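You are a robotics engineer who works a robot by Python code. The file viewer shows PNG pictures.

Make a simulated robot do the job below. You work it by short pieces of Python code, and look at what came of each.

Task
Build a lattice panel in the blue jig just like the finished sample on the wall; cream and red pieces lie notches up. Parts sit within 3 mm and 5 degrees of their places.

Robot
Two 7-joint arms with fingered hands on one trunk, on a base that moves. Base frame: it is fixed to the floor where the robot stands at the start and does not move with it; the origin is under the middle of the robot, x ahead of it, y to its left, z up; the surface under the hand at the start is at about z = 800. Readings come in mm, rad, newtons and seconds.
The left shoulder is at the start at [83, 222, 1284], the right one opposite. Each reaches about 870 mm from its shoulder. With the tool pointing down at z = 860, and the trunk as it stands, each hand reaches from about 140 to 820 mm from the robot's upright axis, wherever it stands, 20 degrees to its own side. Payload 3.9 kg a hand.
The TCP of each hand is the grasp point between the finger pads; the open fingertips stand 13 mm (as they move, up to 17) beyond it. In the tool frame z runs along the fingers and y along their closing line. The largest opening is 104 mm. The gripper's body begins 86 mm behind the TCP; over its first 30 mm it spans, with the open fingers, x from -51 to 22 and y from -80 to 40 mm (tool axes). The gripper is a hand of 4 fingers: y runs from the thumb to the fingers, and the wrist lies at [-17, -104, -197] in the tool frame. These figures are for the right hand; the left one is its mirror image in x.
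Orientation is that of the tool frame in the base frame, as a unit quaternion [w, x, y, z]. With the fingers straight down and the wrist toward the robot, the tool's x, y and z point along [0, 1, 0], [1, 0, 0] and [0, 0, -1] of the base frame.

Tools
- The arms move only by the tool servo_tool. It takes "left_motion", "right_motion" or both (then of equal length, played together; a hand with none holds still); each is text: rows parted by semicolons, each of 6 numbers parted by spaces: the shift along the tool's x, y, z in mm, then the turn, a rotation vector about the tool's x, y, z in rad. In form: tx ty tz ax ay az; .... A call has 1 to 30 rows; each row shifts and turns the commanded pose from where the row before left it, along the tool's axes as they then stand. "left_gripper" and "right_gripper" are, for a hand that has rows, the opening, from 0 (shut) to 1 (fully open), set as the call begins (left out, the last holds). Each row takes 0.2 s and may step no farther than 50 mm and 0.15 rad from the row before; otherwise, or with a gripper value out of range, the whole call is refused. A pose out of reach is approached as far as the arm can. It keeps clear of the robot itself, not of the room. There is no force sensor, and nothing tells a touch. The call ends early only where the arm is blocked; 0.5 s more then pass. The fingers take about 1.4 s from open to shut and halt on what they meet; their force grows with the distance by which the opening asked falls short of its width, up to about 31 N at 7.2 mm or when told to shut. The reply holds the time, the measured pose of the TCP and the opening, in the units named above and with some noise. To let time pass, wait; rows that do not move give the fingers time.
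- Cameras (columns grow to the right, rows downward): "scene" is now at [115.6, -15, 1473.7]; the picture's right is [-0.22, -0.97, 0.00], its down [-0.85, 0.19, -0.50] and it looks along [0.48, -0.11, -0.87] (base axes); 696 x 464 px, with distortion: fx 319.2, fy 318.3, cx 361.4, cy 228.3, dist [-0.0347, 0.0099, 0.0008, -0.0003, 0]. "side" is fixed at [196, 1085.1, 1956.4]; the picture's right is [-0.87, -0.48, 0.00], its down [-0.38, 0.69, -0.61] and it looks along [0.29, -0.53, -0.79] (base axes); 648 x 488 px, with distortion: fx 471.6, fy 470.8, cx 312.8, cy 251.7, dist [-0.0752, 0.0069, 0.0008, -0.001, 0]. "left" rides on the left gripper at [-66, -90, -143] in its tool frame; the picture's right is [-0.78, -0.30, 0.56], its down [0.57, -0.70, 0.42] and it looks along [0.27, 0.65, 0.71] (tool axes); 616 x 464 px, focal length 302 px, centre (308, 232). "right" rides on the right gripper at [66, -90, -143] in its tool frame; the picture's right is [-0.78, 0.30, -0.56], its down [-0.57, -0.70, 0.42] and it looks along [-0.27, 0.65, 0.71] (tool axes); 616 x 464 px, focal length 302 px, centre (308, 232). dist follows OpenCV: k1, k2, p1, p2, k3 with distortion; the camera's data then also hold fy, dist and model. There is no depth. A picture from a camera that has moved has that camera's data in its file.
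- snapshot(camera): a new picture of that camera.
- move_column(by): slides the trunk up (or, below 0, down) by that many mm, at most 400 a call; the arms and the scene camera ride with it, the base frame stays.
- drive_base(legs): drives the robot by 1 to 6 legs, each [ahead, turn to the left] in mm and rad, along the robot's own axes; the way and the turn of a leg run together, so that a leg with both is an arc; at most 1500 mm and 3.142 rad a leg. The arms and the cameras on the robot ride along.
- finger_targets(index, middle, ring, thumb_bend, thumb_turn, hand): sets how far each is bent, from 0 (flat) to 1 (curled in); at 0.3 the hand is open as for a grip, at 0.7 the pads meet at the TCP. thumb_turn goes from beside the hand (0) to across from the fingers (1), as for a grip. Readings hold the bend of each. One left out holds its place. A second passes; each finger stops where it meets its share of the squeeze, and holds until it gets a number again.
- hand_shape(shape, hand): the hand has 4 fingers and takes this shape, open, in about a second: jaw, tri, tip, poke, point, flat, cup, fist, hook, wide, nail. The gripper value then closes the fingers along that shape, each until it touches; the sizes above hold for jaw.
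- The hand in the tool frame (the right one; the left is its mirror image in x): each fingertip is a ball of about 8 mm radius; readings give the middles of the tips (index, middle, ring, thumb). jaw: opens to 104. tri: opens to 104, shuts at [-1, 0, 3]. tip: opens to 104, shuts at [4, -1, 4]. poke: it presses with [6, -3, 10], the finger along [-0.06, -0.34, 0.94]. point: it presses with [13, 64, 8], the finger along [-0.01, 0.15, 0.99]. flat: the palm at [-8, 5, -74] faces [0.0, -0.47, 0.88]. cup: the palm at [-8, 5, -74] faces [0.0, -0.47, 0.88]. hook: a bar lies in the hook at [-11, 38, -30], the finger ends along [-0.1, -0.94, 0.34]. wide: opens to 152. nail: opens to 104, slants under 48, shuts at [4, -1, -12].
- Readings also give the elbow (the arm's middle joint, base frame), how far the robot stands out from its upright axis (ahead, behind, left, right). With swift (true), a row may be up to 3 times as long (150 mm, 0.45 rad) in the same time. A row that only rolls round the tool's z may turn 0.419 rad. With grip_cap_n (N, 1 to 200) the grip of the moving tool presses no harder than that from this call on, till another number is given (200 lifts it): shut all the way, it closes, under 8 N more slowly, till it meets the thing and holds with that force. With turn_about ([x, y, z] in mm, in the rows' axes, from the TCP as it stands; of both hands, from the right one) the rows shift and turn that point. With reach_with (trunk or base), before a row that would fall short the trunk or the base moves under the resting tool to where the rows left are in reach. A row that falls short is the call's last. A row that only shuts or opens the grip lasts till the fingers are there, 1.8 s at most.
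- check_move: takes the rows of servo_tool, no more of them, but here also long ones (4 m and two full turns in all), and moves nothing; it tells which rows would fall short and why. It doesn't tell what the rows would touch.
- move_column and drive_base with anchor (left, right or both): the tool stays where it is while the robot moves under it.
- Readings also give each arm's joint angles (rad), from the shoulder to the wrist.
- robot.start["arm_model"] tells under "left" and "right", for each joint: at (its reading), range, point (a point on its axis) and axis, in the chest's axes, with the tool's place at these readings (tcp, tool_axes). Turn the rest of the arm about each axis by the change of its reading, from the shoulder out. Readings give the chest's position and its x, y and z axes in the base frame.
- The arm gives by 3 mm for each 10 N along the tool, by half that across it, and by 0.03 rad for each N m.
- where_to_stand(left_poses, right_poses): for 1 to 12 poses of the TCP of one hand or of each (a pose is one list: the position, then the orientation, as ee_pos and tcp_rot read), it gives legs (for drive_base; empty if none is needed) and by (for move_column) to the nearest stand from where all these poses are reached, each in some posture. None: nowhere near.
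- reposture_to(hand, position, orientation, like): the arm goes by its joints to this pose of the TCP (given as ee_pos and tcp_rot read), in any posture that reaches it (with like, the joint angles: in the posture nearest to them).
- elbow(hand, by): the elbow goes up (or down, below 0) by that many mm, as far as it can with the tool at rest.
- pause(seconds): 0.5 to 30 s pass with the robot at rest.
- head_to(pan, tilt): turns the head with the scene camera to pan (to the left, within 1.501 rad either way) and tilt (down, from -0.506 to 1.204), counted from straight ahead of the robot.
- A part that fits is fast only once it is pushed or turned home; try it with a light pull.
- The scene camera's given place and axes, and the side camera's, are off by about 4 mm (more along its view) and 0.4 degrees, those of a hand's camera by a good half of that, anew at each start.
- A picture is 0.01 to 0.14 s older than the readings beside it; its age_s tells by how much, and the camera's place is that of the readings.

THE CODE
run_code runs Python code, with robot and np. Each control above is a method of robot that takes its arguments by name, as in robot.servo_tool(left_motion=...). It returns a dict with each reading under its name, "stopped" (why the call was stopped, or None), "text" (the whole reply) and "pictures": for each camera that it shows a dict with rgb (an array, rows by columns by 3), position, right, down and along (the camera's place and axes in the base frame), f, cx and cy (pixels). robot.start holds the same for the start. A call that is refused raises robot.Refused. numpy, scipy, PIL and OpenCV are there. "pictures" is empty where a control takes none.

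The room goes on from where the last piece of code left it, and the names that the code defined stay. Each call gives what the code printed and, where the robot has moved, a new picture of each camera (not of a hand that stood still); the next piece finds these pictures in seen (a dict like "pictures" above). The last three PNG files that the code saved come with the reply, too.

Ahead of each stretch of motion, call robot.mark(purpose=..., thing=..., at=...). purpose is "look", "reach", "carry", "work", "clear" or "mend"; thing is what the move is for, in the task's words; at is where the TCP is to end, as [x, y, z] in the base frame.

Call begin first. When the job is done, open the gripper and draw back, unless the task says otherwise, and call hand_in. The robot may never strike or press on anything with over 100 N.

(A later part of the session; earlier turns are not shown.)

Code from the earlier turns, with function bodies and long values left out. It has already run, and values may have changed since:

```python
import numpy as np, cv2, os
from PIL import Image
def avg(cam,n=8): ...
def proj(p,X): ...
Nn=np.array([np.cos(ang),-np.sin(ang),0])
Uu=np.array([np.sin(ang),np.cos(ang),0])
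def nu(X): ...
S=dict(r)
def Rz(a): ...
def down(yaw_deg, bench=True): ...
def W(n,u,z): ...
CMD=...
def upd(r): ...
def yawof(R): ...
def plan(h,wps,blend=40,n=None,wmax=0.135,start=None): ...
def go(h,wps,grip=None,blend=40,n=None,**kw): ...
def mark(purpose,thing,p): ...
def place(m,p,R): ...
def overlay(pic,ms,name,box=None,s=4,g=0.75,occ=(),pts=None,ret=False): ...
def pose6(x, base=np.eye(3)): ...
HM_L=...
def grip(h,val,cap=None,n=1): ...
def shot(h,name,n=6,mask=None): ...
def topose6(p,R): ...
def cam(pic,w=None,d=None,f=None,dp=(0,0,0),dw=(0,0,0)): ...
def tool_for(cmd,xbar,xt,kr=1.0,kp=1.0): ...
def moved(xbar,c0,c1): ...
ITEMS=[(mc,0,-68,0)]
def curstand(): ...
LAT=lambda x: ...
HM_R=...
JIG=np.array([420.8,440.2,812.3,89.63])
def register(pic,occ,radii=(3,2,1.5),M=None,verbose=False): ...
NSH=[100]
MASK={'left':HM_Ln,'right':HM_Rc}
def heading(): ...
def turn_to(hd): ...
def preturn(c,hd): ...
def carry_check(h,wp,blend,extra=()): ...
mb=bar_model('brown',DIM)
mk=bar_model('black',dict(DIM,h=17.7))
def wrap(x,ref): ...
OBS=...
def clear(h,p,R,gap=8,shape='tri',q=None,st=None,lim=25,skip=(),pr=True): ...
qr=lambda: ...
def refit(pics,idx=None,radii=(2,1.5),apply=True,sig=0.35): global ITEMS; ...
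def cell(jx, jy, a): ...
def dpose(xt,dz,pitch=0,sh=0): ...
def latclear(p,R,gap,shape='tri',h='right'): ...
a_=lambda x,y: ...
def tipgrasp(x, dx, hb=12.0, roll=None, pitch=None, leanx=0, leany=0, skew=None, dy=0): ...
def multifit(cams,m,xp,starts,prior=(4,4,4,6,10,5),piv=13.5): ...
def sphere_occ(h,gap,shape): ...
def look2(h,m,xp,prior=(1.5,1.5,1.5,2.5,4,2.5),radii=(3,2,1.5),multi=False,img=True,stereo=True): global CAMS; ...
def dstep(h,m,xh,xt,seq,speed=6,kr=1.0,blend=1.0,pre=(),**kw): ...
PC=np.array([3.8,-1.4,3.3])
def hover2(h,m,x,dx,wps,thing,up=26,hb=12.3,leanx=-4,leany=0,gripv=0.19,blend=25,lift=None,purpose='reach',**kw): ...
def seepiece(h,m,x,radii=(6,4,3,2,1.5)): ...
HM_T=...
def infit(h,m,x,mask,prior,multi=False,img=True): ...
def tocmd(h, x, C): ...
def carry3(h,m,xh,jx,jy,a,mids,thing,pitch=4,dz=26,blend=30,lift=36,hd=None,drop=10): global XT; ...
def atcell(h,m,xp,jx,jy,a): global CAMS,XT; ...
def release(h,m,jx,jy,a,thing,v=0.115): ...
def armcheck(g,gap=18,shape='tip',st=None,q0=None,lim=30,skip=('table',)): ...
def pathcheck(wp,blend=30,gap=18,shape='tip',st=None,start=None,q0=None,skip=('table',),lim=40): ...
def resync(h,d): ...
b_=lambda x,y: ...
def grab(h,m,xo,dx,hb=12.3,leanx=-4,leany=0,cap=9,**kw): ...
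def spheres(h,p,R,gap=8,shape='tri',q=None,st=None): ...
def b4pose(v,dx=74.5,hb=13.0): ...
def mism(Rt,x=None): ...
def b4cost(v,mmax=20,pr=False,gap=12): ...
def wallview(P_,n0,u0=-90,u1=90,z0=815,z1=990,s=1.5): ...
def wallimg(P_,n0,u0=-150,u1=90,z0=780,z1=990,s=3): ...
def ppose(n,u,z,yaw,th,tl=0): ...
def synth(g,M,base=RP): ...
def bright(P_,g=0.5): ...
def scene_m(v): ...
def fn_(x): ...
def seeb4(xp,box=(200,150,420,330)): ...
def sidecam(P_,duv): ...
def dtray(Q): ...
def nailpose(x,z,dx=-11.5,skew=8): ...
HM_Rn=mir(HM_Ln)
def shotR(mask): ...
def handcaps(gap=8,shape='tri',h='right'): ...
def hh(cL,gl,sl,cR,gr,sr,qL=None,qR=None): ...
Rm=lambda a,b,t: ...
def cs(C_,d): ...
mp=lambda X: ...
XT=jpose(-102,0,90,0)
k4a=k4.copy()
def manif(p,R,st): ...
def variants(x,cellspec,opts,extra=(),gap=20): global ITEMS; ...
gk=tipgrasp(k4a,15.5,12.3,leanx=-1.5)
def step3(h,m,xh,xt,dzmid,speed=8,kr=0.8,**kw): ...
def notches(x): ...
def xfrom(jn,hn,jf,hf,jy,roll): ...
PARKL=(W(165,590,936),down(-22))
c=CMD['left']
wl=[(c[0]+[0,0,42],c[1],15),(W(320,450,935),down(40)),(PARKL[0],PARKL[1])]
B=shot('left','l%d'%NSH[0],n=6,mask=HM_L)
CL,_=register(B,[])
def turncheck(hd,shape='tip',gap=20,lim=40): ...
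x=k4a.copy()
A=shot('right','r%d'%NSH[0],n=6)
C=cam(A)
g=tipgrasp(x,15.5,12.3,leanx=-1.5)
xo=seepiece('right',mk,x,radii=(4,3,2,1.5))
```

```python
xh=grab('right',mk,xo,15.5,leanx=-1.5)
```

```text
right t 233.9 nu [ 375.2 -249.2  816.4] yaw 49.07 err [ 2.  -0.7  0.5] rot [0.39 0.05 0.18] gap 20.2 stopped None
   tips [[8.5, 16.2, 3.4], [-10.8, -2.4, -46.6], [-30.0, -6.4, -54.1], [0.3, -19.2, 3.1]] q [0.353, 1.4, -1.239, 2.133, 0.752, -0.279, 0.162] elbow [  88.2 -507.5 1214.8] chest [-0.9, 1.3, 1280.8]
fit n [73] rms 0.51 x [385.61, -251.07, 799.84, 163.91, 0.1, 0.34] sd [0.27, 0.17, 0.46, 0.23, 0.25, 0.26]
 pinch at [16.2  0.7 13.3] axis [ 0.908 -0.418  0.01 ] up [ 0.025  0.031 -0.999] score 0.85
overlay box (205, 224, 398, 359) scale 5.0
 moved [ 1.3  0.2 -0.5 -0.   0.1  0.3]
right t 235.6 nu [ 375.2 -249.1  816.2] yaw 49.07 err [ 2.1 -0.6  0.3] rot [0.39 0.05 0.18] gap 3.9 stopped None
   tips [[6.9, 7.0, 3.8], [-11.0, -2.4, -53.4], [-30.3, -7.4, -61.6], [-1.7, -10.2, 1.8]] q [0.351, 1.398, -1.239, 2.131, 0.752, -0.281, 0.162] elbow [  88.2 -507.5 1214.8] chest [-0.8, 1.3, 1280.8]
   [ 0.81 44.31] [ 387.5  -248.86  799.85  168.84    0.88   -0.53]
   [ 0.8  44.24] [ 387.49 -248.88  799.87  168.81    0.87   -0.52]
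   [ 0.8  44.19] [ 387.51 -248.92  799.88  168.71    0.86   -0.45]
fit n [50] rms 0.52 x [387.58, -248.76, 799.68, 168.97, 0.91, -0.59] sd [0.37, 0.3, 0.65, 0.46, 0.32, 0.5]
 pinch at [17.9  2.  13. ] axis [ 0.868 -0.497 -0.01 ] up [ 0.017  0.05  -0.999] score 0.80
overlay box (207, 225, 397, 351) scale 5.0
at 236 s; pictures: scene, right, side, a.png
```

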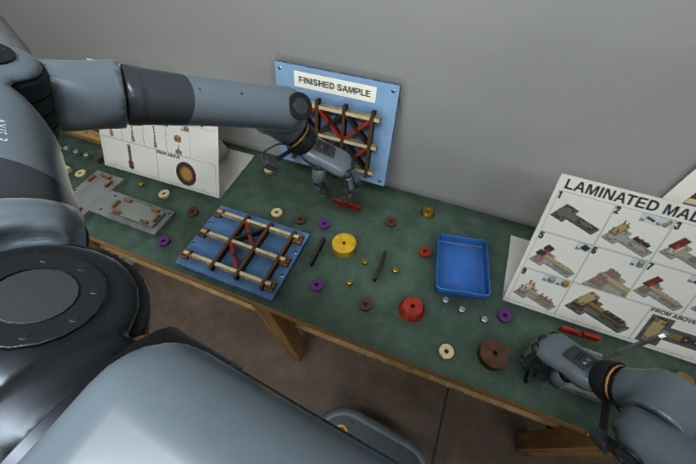

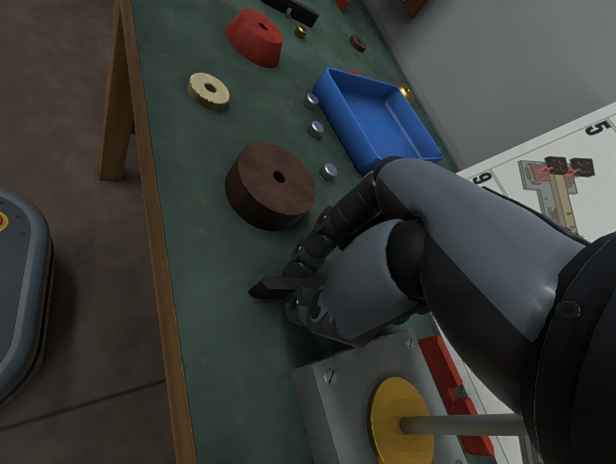

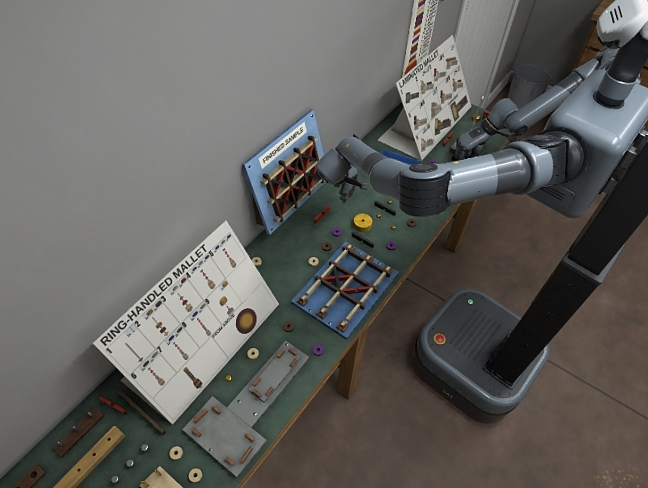

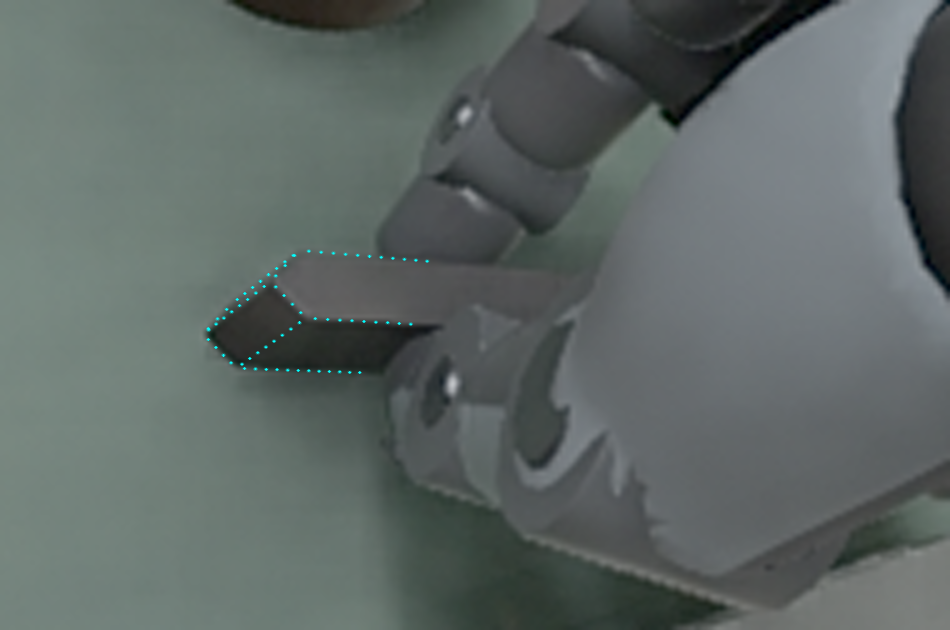

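```python
def carry4(h,m,xh,jx,jy,a,mids,thing,hd=45,dz=42,lift=45,blend=30,pitch=4,liftv=None,go_=True):
    global XT
    xt=dpose(cell(jx,jy,a),dz,pitch,-np.sign(pitch)); c0=CMD[h]; hov=tool_for(c0,xh,xt); end=preturn(hov,hd)
    wp=[(c0[0]+([0,0,lift] if liftv is None else liftv),c0[1],15)]+list(mids)+[(end[0],end[1])]
    print('end',nu(end[0]),round(yawof(end[1])),'hover',nu(hov[0]),round(yawof(hov[1])))
    pathcheck(wp,blend,4)
    # the piece itself along the way
    worst={}
    for c in plan(h,wp,blend)[1:]:
        p,R=pose6(moved(xh,c0,c)); X=np.array([p+R@[s,0,z] for s in np.linspace(-38,38,9) for z in(4,14)]); Q=np.c_[X@Nn,X@Uu,X[:,2]]
        for k,f in OBS.items():
            if k!='table': worst[k]=min(worst.get(k,999),round(float(f(Q).min()-5),1))
    print(' piece',{k:v for k,v in worst.items() if v<30})
    assert carry_check(h,wp,blend,[])
    if not go_: return
    mark('carry',thing,hov[0]-[0,0,dz-6])
    go(h,wp,blend=blend); turncheck(hd,gap=4); turn_to(hd)
    return atcell(h,m,wrap(moved(xh,c0,CMD[h]),xt),jx,jy,a)
def settle(xh,h='right',d=-4.5):
    # the skew relaxes about the pinch once the piece is off the bench
    c=CMD[h]; pc=c[0]+c[1]@PC; p,R=pose6(xh); D=Rz(np.radians(d)); return wrap(topose6(pc+D@(p-pc),D@R),xh)
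xs_=settle(xh); xs_[4]=0; xs_[5]=0
mids=[(W(440,-170,890),down(22))]
carry4('right',mk,xs_,0,34,45,mids,'black piece',go_=False)
```

```text
cell 0 34 diag 84.61 vs nominal [-0.11  0.36 -0.18]
end [583.9  -8.6 869.8] -32 hover [375.4 449.1 869.8] 19
14 rows; end q [ 0.71  0.04 -1.06  1.22 -0.06 -1.57  1.59] e 0.1 {'rod': (27.5, 'palm', [373.0, -248.0, 823.0]), 'rodplate': (19.9, 'thumb', [373.0, -248.0, 823.0]), 'tray': (26.7, 'index', [584.0, -9.0, 870.0]), 'browndisk': (18.1, 'index', [373.0, -248.0, 823.0])}
 piece {'rodplate': 25.1, 'tray': 21.6, 'browndisk': 23.5}
14 every row is in reach
at 236 s; pictures: scene, side
```

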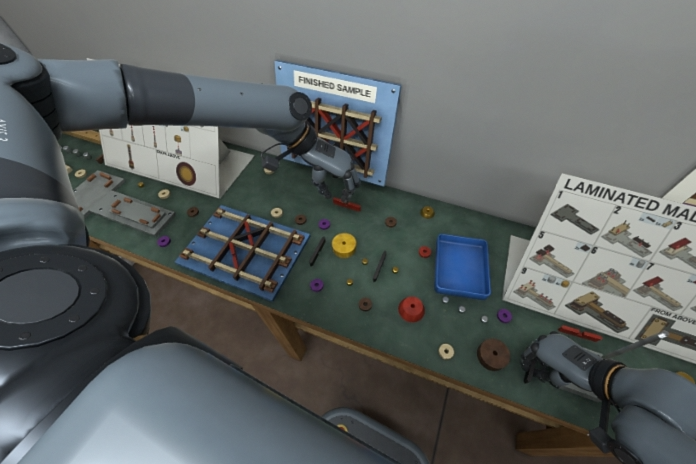

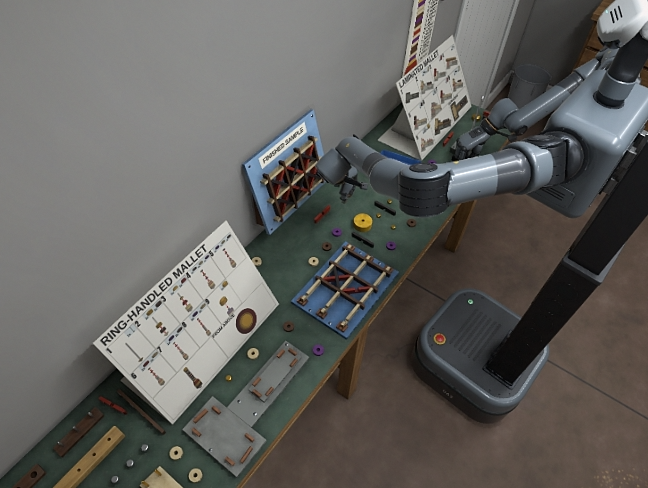

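```python
xh=carry4('right',mk,xs_,0,34,45,mids,'black piece')
```

```text
cell 0 34 diag 84.61 vs nominal [-0.11  0.36 -0.18]
end [583.9  -8.6 869.8] -32 hover [375.4 449.1 869.8] 19
14 rows; end q [ 0.71  0.04 -1.06  1.22 -0.06 -1.57  1.59] e 0.1 {'rod': (27.5, 'palm', [373.0, -248.0, 823.0]), 'rodplate': (19.9, 'thumb', [373.0, -248.0, 823.0]), 'tray': (26.7, 'index', [584.0, -9.0, 870.0]), 'browndisk': (18.1, 'index', [373.0, -248.0, 823.0])}
 piece {'rodplate': 25.1, 'tray': 21.6, 'browndisk': 23.5}
14 every row is in reach
right t 238.9 nu [583.1  -8.3 871.2] yaw -31.76 err [-0.8  0.3  1.4] rot [0.26 0.37 0.13] gap 3.3 stopped None
   tips [[6.8, 7.5, 3.3], [-10.2, -2.3, -56.7], [-30.5, -4.1, -64.0], [-0.1, -10.2, 3.0]] q [0.714, 0.049, -1.066, 1.23, -0.049, -1.576, 1.592] elbow [ 252.6 -215.  1068.1] chest [-0.9, 1.4, 1280.6]
turn {'tray': (26.7, 'index', -6), 'yellow': (33.8, 'thumb', 15)}
turn took 2.9 heading 45.21 base [  -0.9    1.2 1280.6] None
right t 241.8 nu [372.9 449.3 870.3] yaw 19.37 err [-0.6 -0.6  0.2] rot [0.02 0.29 0.14] gap 3.3 stopped None
   tips [[6.6, 6.9, 4.6], [-10.2, -2.3, -56.7], [-30.5, -4.1, -64.0], [-0.1, -10.2, 3.0]] q [0.714, 0.049, -1.066, 1.232, -0.051, -1.574, 1.59] elbow [ 323.2   63.3 1068.3] chest [-0.7, 1.3, 1280.6]
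left t 241.8 nu [165.4 590.7 935.5] yaw -21.99 err [ 0.2 -0.  -0.3] rot [-0.16  0.04 -0.  ] gap 19.8 stopped None
   tips [[-7.8, 17.9, 4.4], [11.4, 17.7, 3.8], [30.0, -7.0, -54.2], [0.5, -18.5, 2.3]] q [1.115, 1.464, -1.47, 1.763, 2.211, -0.684, -1.04] elbow [-191.2  490.7 1310.1] chest [-0.7, 1.3, 1280.6]
 reg right [-1.   0.   0.3] [-0.02 -0.    0.01]
 reg left [-0.4  0.4  1.8] [ 0.02 -0.02 -0.03]
   [ 0.7  54.16] [383.5  442.17 856.05 135.23   1.24   2.69]
   [ 0.7 54. ] [383.63 442.17 856.03 135.34   1.27   2.83]
   [ 0.7  53.09] [383.56 442.31 855.94 135.45   1.21   2.51]
fit n [47, 17] rms 0.54 x [383.3, 442.29, 856.45, 135.37, 1.13, 2.72] sd [0.42, 0.27, 0.71, 0.48, 0.34, 0.54]
 in tool [-10.1   7.1  14.8] axis [ 0.899 -0.439 -0.017] up [ 0.004  0.046 -0.999] pinch at [16.4  2.1 11.2] score 0.71
 reg right [-1.   0.   0.3] [-0.02 -0.    0.01]
 reg left [-0.4  0.4  1.8] [ 0.02 -0.02 -0.03]
0 [ -0.6  -67.57   0.08]
1 [-0.68  0.17  0.02]
2 [-0.68 68.09 -0.03]
3 [34.04 -0.27 90.01]
4 [-33.97  -0.41  90.21]
5 [ -0.4   34.12 134.13]
8 [-103.21    0.37   90.19]
cell 0 34 diag 84.80 vs nominal [-0.12  0.02 -0.05]
 reg right [-1.  -0.3  0.5] [-0.02  0.02  0.1 ]
 reg left [-0.5  0.1  1.8] [ 0.01 -0.01 -0.  ]
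fit n [46, 16] rms 0.57 x [383.26, 442.26, 856.45, 135.62, 0.99, 2.41] sd [0.44, 0.27, 0.74, 0.49, 0.34, 0.54]
 in tool [-9.8  7.3 15.1] axis [ 0.897 -0.442 -0.022] up [-0.002  0.046 -0.999] pinch at [16.2  2.2 11.3] score 0.70
overlay box (211, 236, 403, 340) scale 5.0
overlay box (272, 57, 356, 183) scale 7.0
  tip +1: out 3.65 side 1.91 height 42.4;  tip -1: out -3.74 side 0.40 height 45.9;  roll 1.0
at 242 s; pictures: scene, right, left, side, a.png, b.png
```

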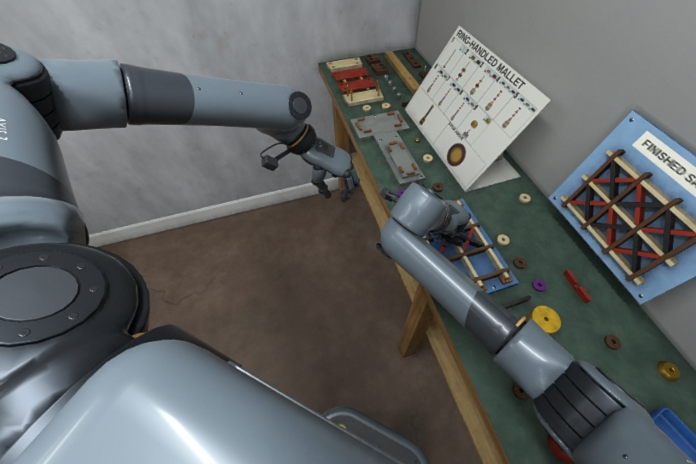

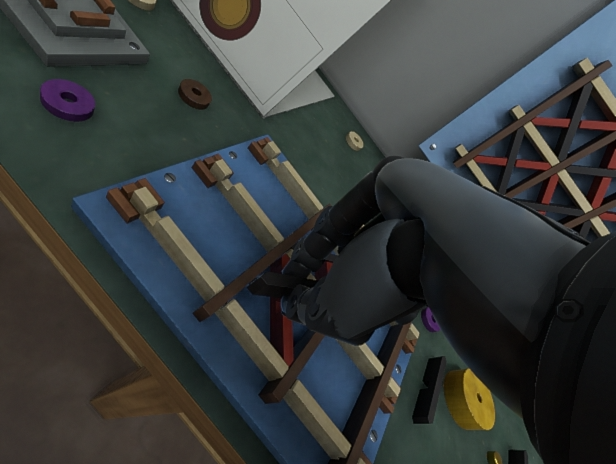

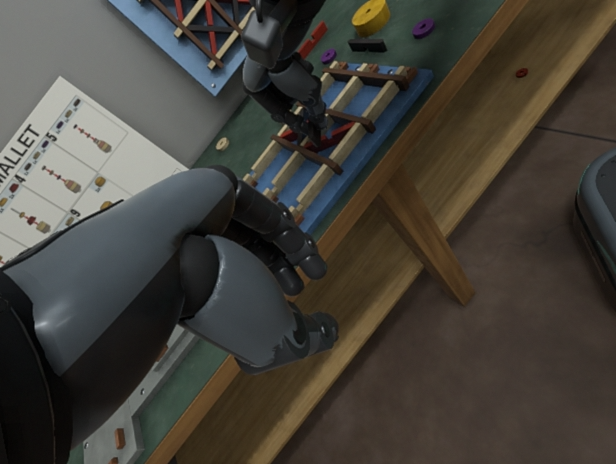

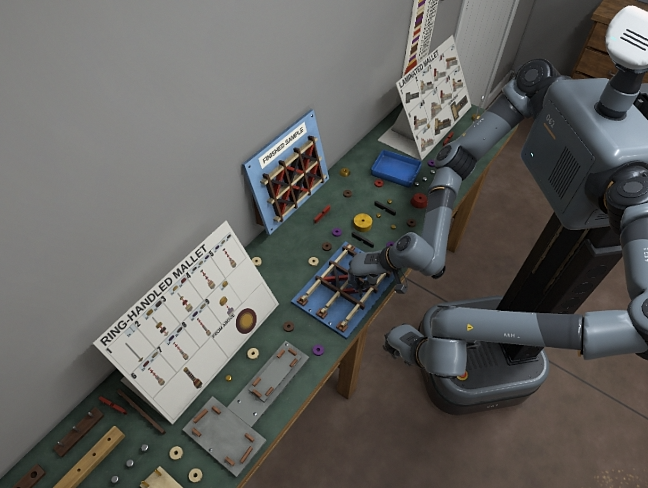

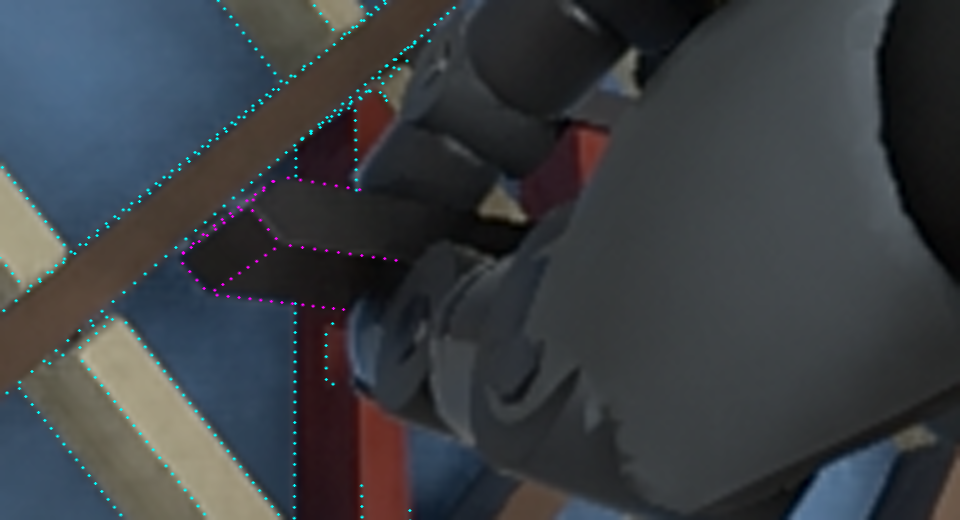

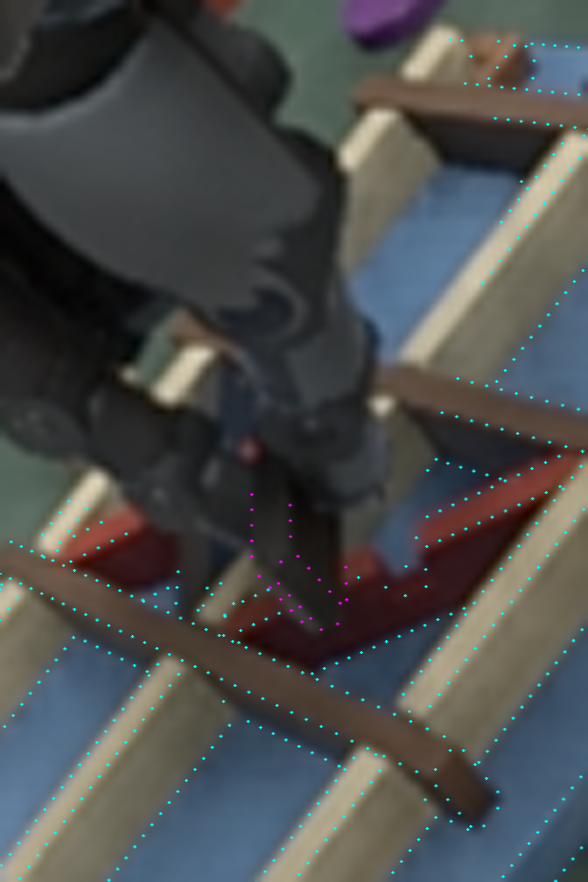

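```python
mark('carry','black piece',tool_for(CMD['right'],xh,dpose(XT,6))[0])
xh=dstep('right',mk,xh,XT,[(24,4,-1.0),(19.2,4,-1.0)],speed=6)
print(latclear(*CMD['right'],2,'tip'))
```

```text
right t 243.2 nu [376.6 448.1 844.6] yaw 18.47 err [-0.6  0.6 -0.1] rot [0.32 0.28 0.19] gap 3.3 stopped None
   tips [[6.6, 6.9, 4.6], [-10.2, -2.3, -56.7], [-30.5, -4.1, -64.0], [-0.1, -10.2, 3.0]] q [0.705, 0.026, -1.101, 1.14, -0.08, -1.525, 1.639] elbow [ 316.1   60.3 1063.7] chest [-0.2, 0.9, 1281.3]
 reg right [-1.1 -0.3  0.7] [0.08 0.04 0.03]
 reg left [-0.6  0.1  1.8] [ 0.01 -0.01 -0.  ]
fit n [44, 18] rms 0.66 x [387.14, 440.04, 831.3, 134.22, 0.54, 3.93] sd [0.54, 0.29, 0.85, 0.5, 0.41, 0.57]
 in tool [-9.7  7.  15.2] axis [ 0.899 -0.438 -0.022] up [ 0.003  0.056 -0.998] pinch at [16.1  2.2 11.5] score 0.63
overlay box (211, 236, 403, 341) scale 5.0
overlay box (282, 68, 365, 193) scale 7.0
  tip +1: out -0.70 side -0.31 height 16.1;  tip -1: out 0.50 side 0.22 height 21.9;  roll 0.5
{'index': 6.9, 'middle': 37.6, 'thumb': 6.9}
at 243 s; pictures: scene, right, side, a.png, b.png
```

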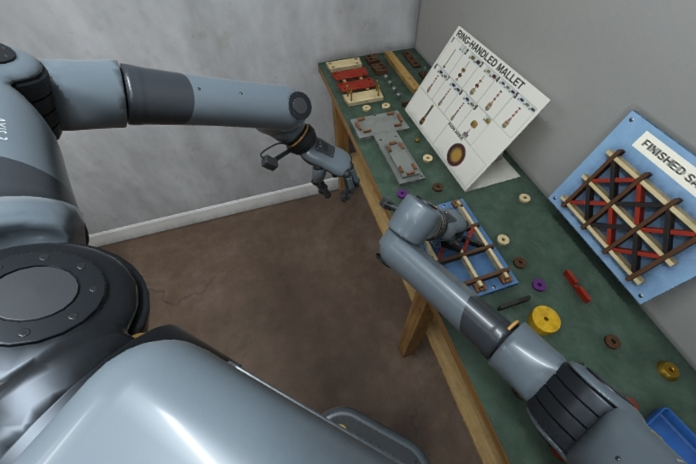

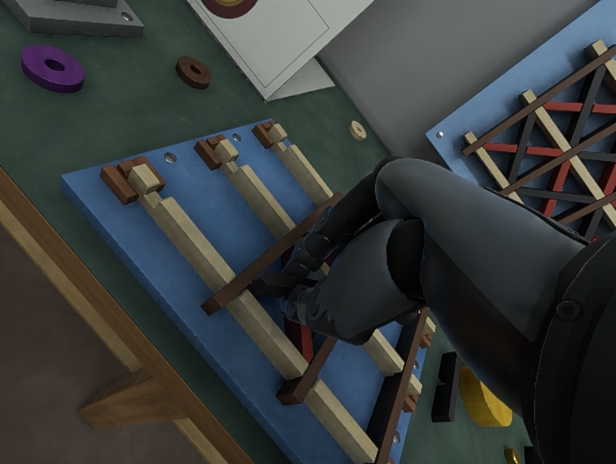

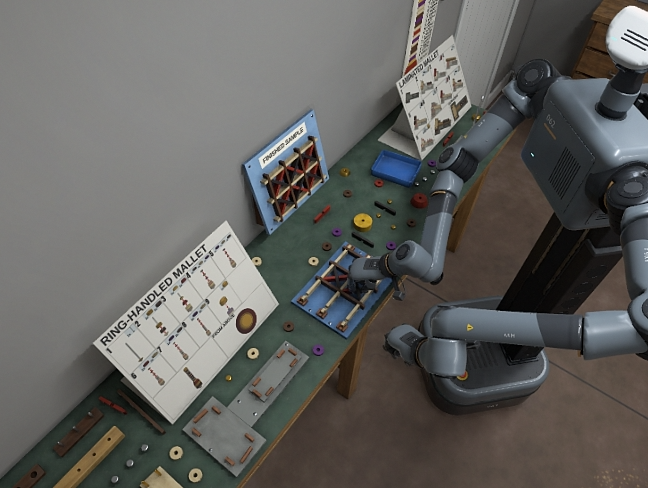

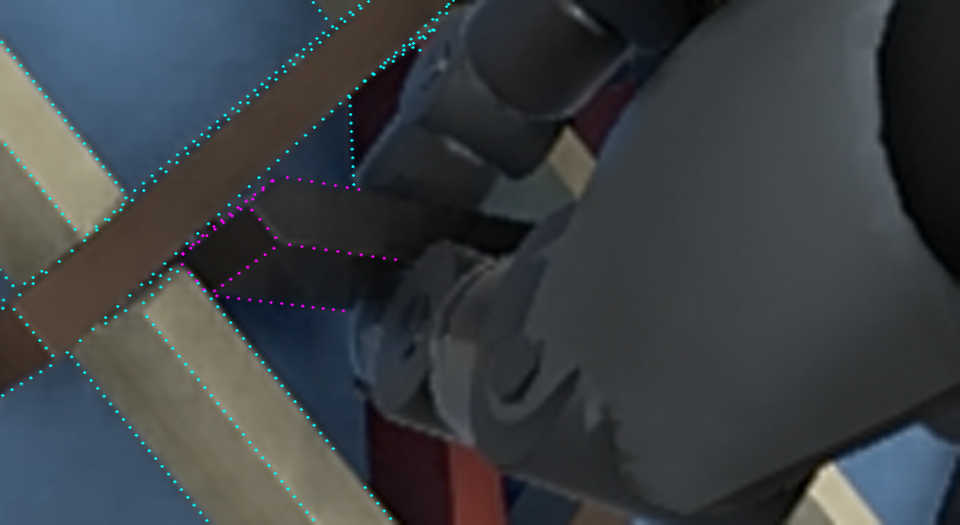

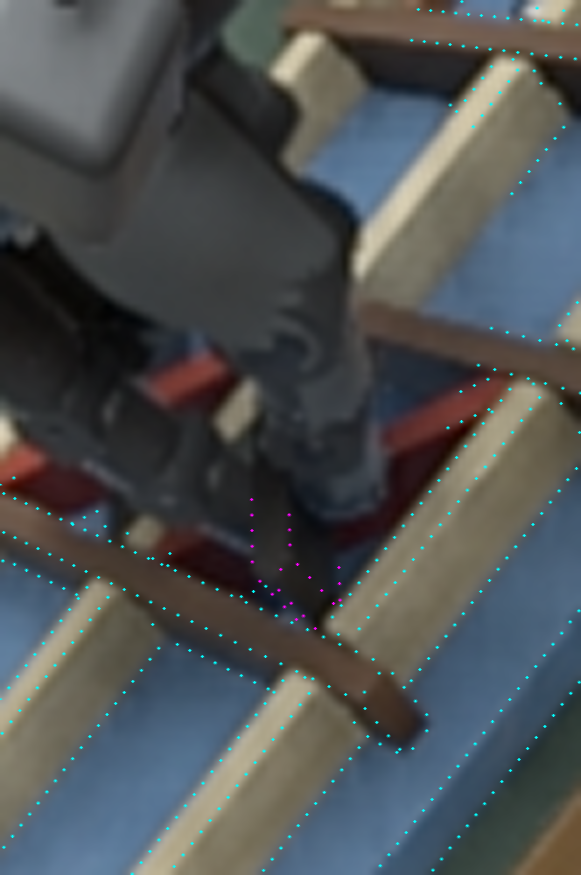

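```python
P1=avg('right',16); P1['S']=dict(S); P1['hand']='right'; P1['cmd']=CMD['right']; P1=bright(P1)
C0=CAMS[0][0]; C1=dict(C0); C1['rgb']=P1['rgb']; C1['f32']=P1['f32']; C1['mask']=None
for k in list(C1.keys()):
    if k not in P1 and k not in('tcp','Rt','src'): print(k)
box=(240,255,335,310); s=15
im=np.clip((avg('right',20)['f32'][box[1]:box[3],box[0]:box[2]]/255)**0.5*420,0,255).astype(np.uint8); im=cv2.resize(im,None,fx=s,fy=s,interpolation=cv2.INTER_CUBIC)
p,R=pose6(xh)
for y,z_ in ((-4,17.6),(4,17.6),(4,0)):
    for t in np.arange(-20,38,2.): 
        uv=(proj(C0,p+R@[t,y,z_])-[box[0],box[1]])*s; cv2.circle(im,(int(uv[0]),int(uv[1])),2 if t%10 else 4,(255,0,255),-1)
Image.fromarray(im).save('a.png')
```

```text
mask
at 243 s; pictures: a.png
```

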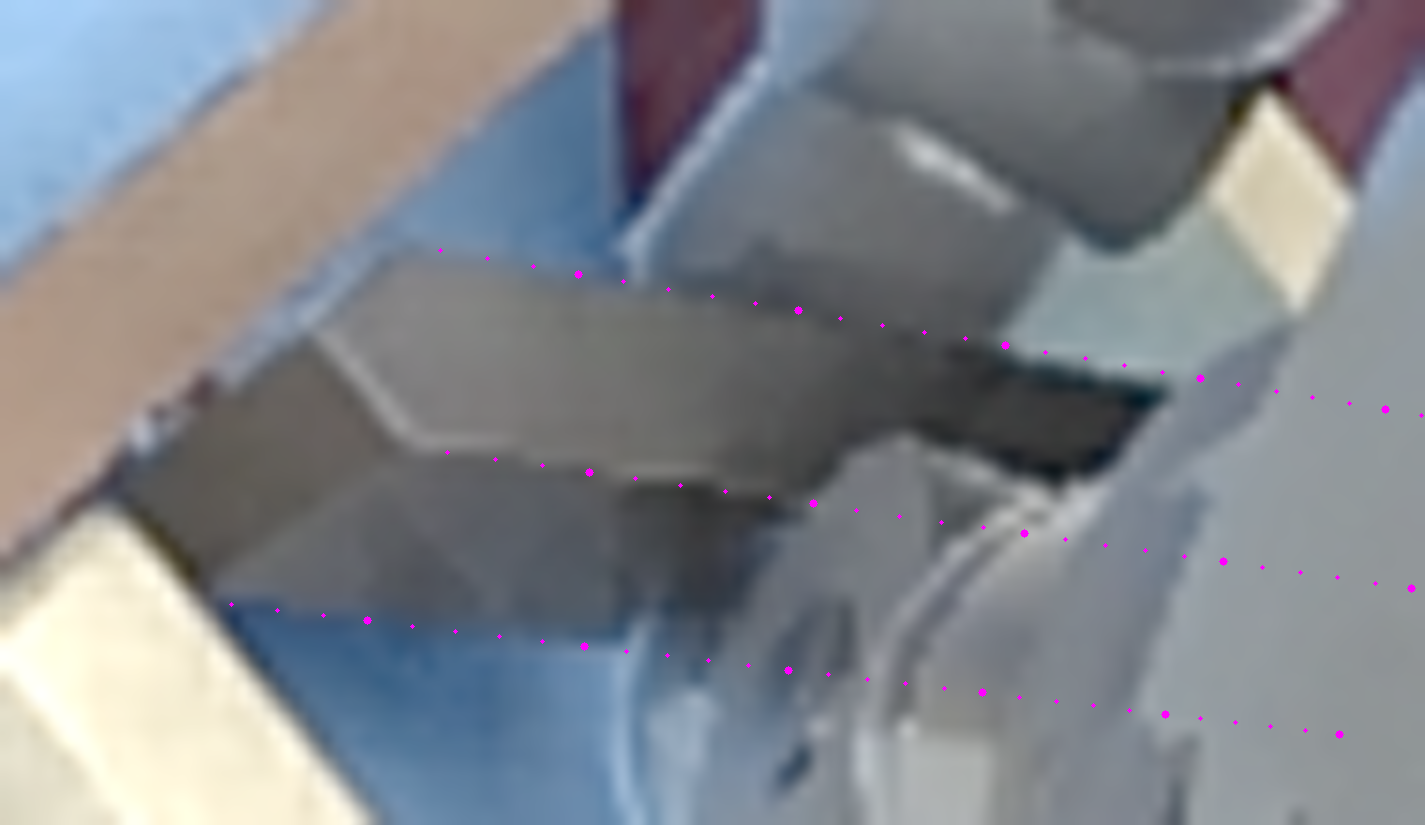

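```python
def yaw_about(x,dx,deg):
    p,R=pose6(x); c=p+R@[dx,0,0]; D=Rz(np.radians(deg)); return wrap(topose6(c+D@(p-c),D@R),x)
xh=yaw_about(xh,38,-0.3)
xh=dstep('right',mk,xh,XT,[(18.9,4,0.3),(15,0,0.3),(10.5,0,0)],speed=3)
print(latclear(*CMD['right'],2,'tip'))
```

```text
right t 244.3 nu [376.9 446.4 838.8] yaw 18.73 err [-0.5 -0.9  1.8] rot [0.   0.06 0.01] gap 3.3 stopped None
   tips [[6.6, 6.9, 4.6], [-10.2, -2.3, -56.7], [-30.5, -4.1, -64.0], [-0.1, -10.2, 3.0]] q [0.668, 0.058, -1.091, 1.183, -0.091, -1.468, 1.658] elbow [ 321.2   50.6 1060.6] chest [-0.2, 0.9, 1281.3]
 reg right [-0.9 -0.2 -0.1] [0.05 0.05 0.1 ]
 reg left [-0.6  0.2  1.8] [ 0.01 -0.01 -0.01]
fit n [34, 10] rms 0.66 x [385.48, 440.29, 823.1, 133.44, 1.77, 0.95] sd [0.62, 0.36, 0.94, 0.73, 0.91, 0.94]
 in tool [-9.2  5.7 15. ] axis [ 0.909 -0.417 -0.01 ] up [ 0.025  0.08  -0.996] pinch at [14.9  2.  11.4] score 0.59
overlay box (209, 235, 403, 343) scale 5.0
overlay box (285, 73, 368, 197) scale 7.0
  tip +1: out 0.72 side 0.13 height 10.1;  tip -1: out -0.74 side 1.79 height 11.5;  roll 1.8
{'index': 3.0, 'middle': 28.9, 'thumb': 3.0}
at 244 s; pictures: scene, right, side, a.png, b.png
```

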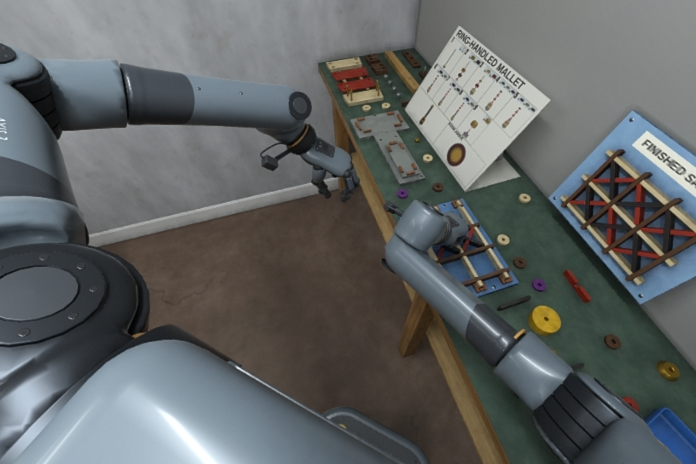

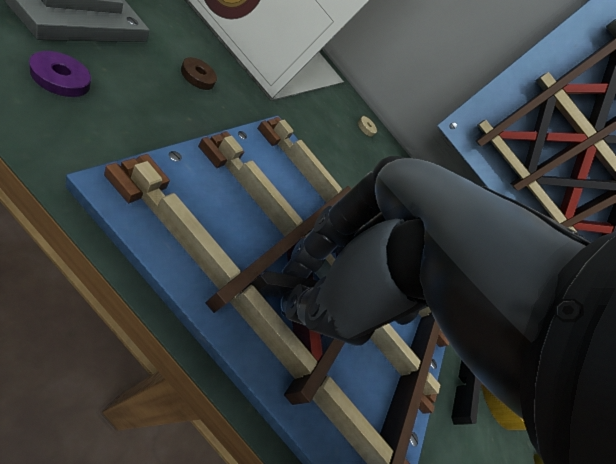

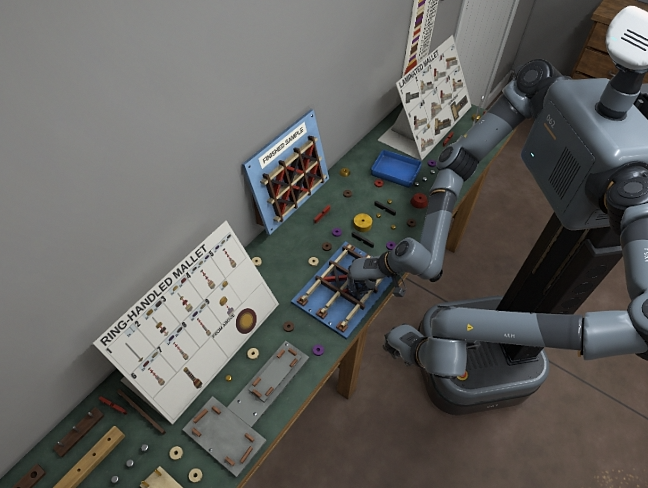

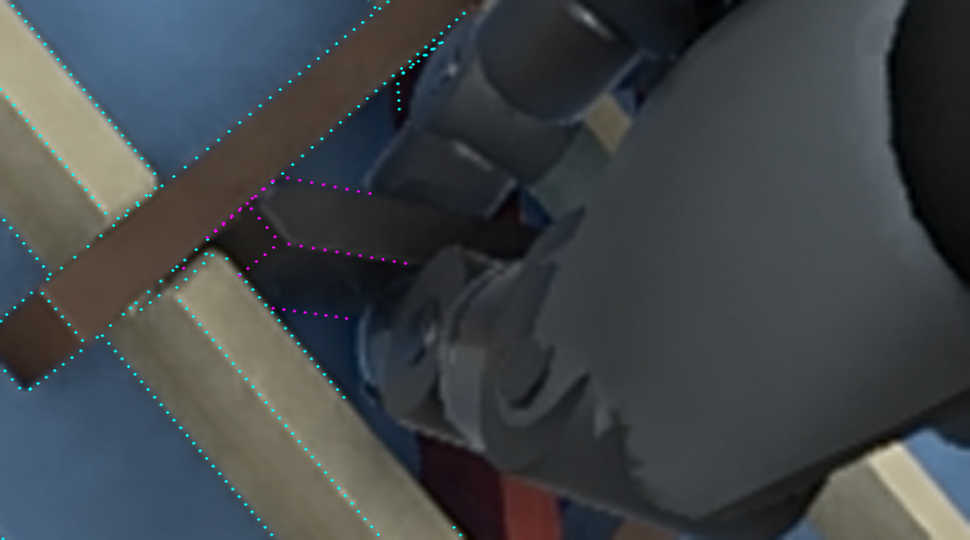

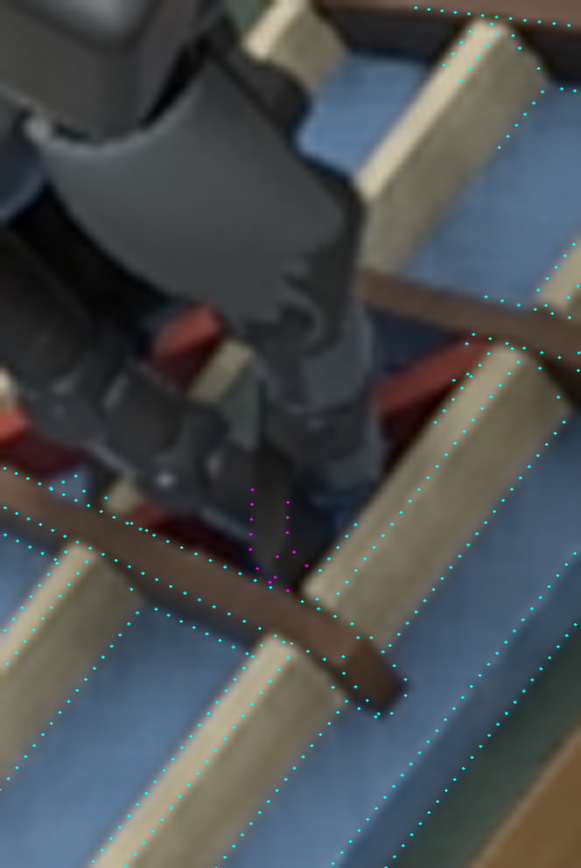

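```python
xq=xh.copy(); xq[3]=XT[3]; xq[5]=0.3; xq[4]=1.0; xq[:2]=(xh[:2]+dpose(XT,0,0,0.4)[:2])/2
xh=dstep('right',mk,xq,XT,[(6.3,0,0.1)],speed=3,kr=0.0)
print(latclear(*CMD['right'],2,'tip'),latclear(*CMD['right'],9,'tip'))
```

```text
right t 245.0 nu [378.7 446.4 833.7] yaw 18.72 err [ 0.5 -0.8  1.1] rot [-0.12  0.38  0.01] gap 3.3 stopped None
   tips [[7.2, 8.3, 4.2], [-10.2, -2.3, -56.7], [-30.5, -4.1, -64.0], [-0.3, -9.0, 2.2]] q [0.665, 0.058, -1.089, 1.173, -0.087, -1.452, 1.66] elbow [ 321.2   50.6 1060.6] chest [-0.1, 0.7, 1281.3]
 reg right [-1.3  0.1  0.7] [0.01 0.04 0.03]
 reg left [-0.6 -0.   1.9] [ 0.01 -0.01 -0.01]
fit n [31, 8] rms 0.64 x [386.48, 440.87, 818.61, 134.01, 0.52, -0.43] sd [0.53, 0.55, 1.05, 0.84, 0.6, 1.24]
 in tool [-9.1  6.1 15.4] axis [ 0.905 -0.424 -0.025] up [ 0.002  0.063 -0.998] pinch at [15.1  2.  11.6] score 0.66
overlay box (209, 235, 402, 342) scale 5.0
overlay box (286, 76, 369, 199) scale 7.0
  tip +1: out 0.44 side -0.57 height 6.6;  tip -1: out -0.45 side 0.26 height 6.0;  roll 0.5
{'index': 2.0, 'middle': 24.5, 'thumb': 0.6} {'index': 0.5, 'middle': 24.5, 'thumb': -1.9}
at 245 s; pictures: scene, right, side, a.png, b.png
```

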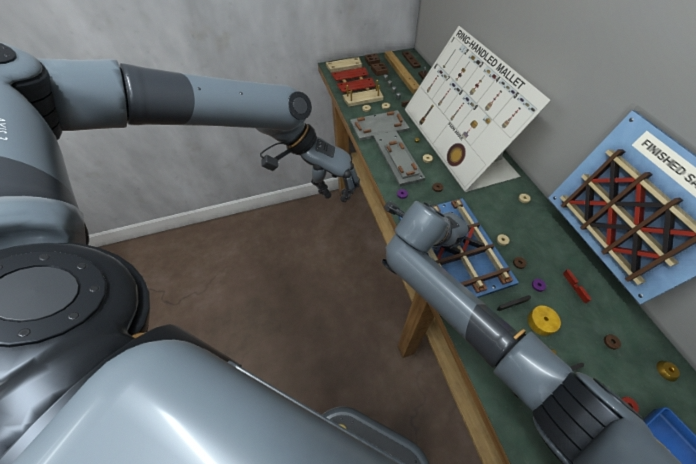

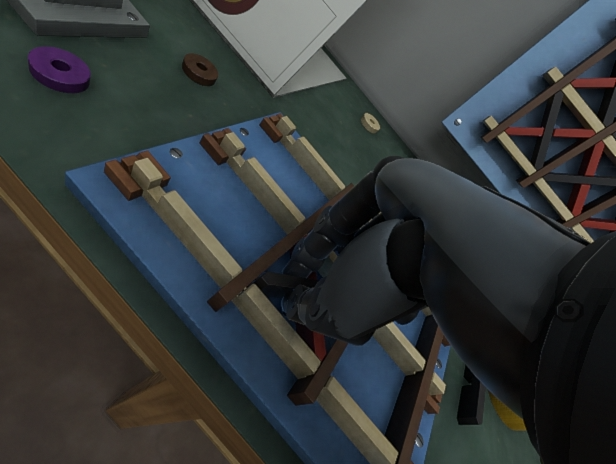

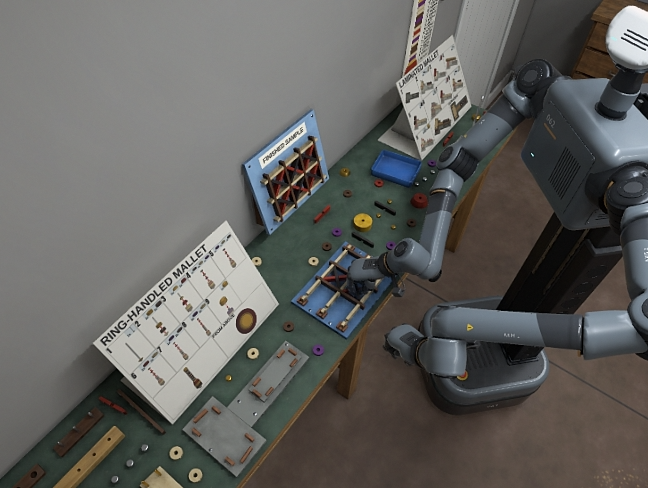

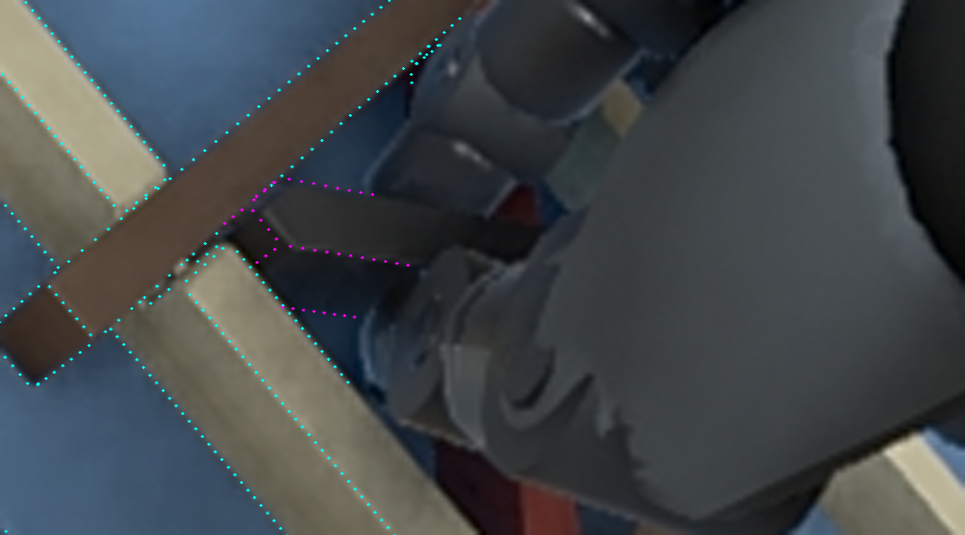

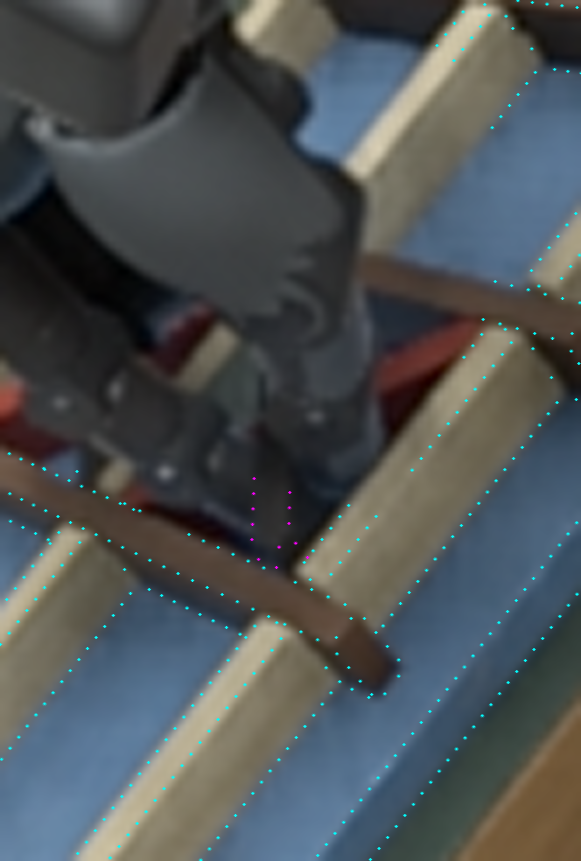

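```python
x=release('right',mk,0,34,45,'black piece',v=0.10)
```

```text
right t 246.2 nu [378.8 446.4 833.9] yaw 18.72 err [ 0.6 -0.8  1.3] rot [-0.12  0.38  0.01] gap 8.4 stopped None
   tips [[8.0, 11.0, 3.8], [-11.2, -2.9, -54.3], [-30.1, -5.3, -61.5], [-1.0, -12.8, 2.8]] q [0.665, 0.058, -1.089, 1.173, -0.087, -1.452, 1.66] elbow [ 321.2   50.6 1060.6] chest [-0.2, 0.8, 1281.3]
 reg right [-1.3  0.1  0.7] [0.01 0.04 0.04]
 reg left [-0.6  0.   1.8] [ 0.01 -0.01 -0.01]
fit n [37, 5] rms 0.64 x [386.29, 440.09, 811.61, 133.89, 1.68, -0.19] sd [0.61, 0.5, 1.06, 0.62, 0.82, 1.24]
 in tool [-9.7  5.2 22.5] axis [ 0.906 -0.422 -0.021] up [ 0.014  0.08  -0.997] pinch at [15.4  1.7 18.8] score 0.77
overlay box (205, 240, 395, 346) scale 5.0
overlay box (289, 79, 372, 201) scale 7.0
  tip +1: out 0.03 side 0.02 height -0.6;  tip -1: out -0.03 side 1.03 height -0.8;  roll 1.7
at 246 s; pictures: scene, right, side, a.png, b.png
```

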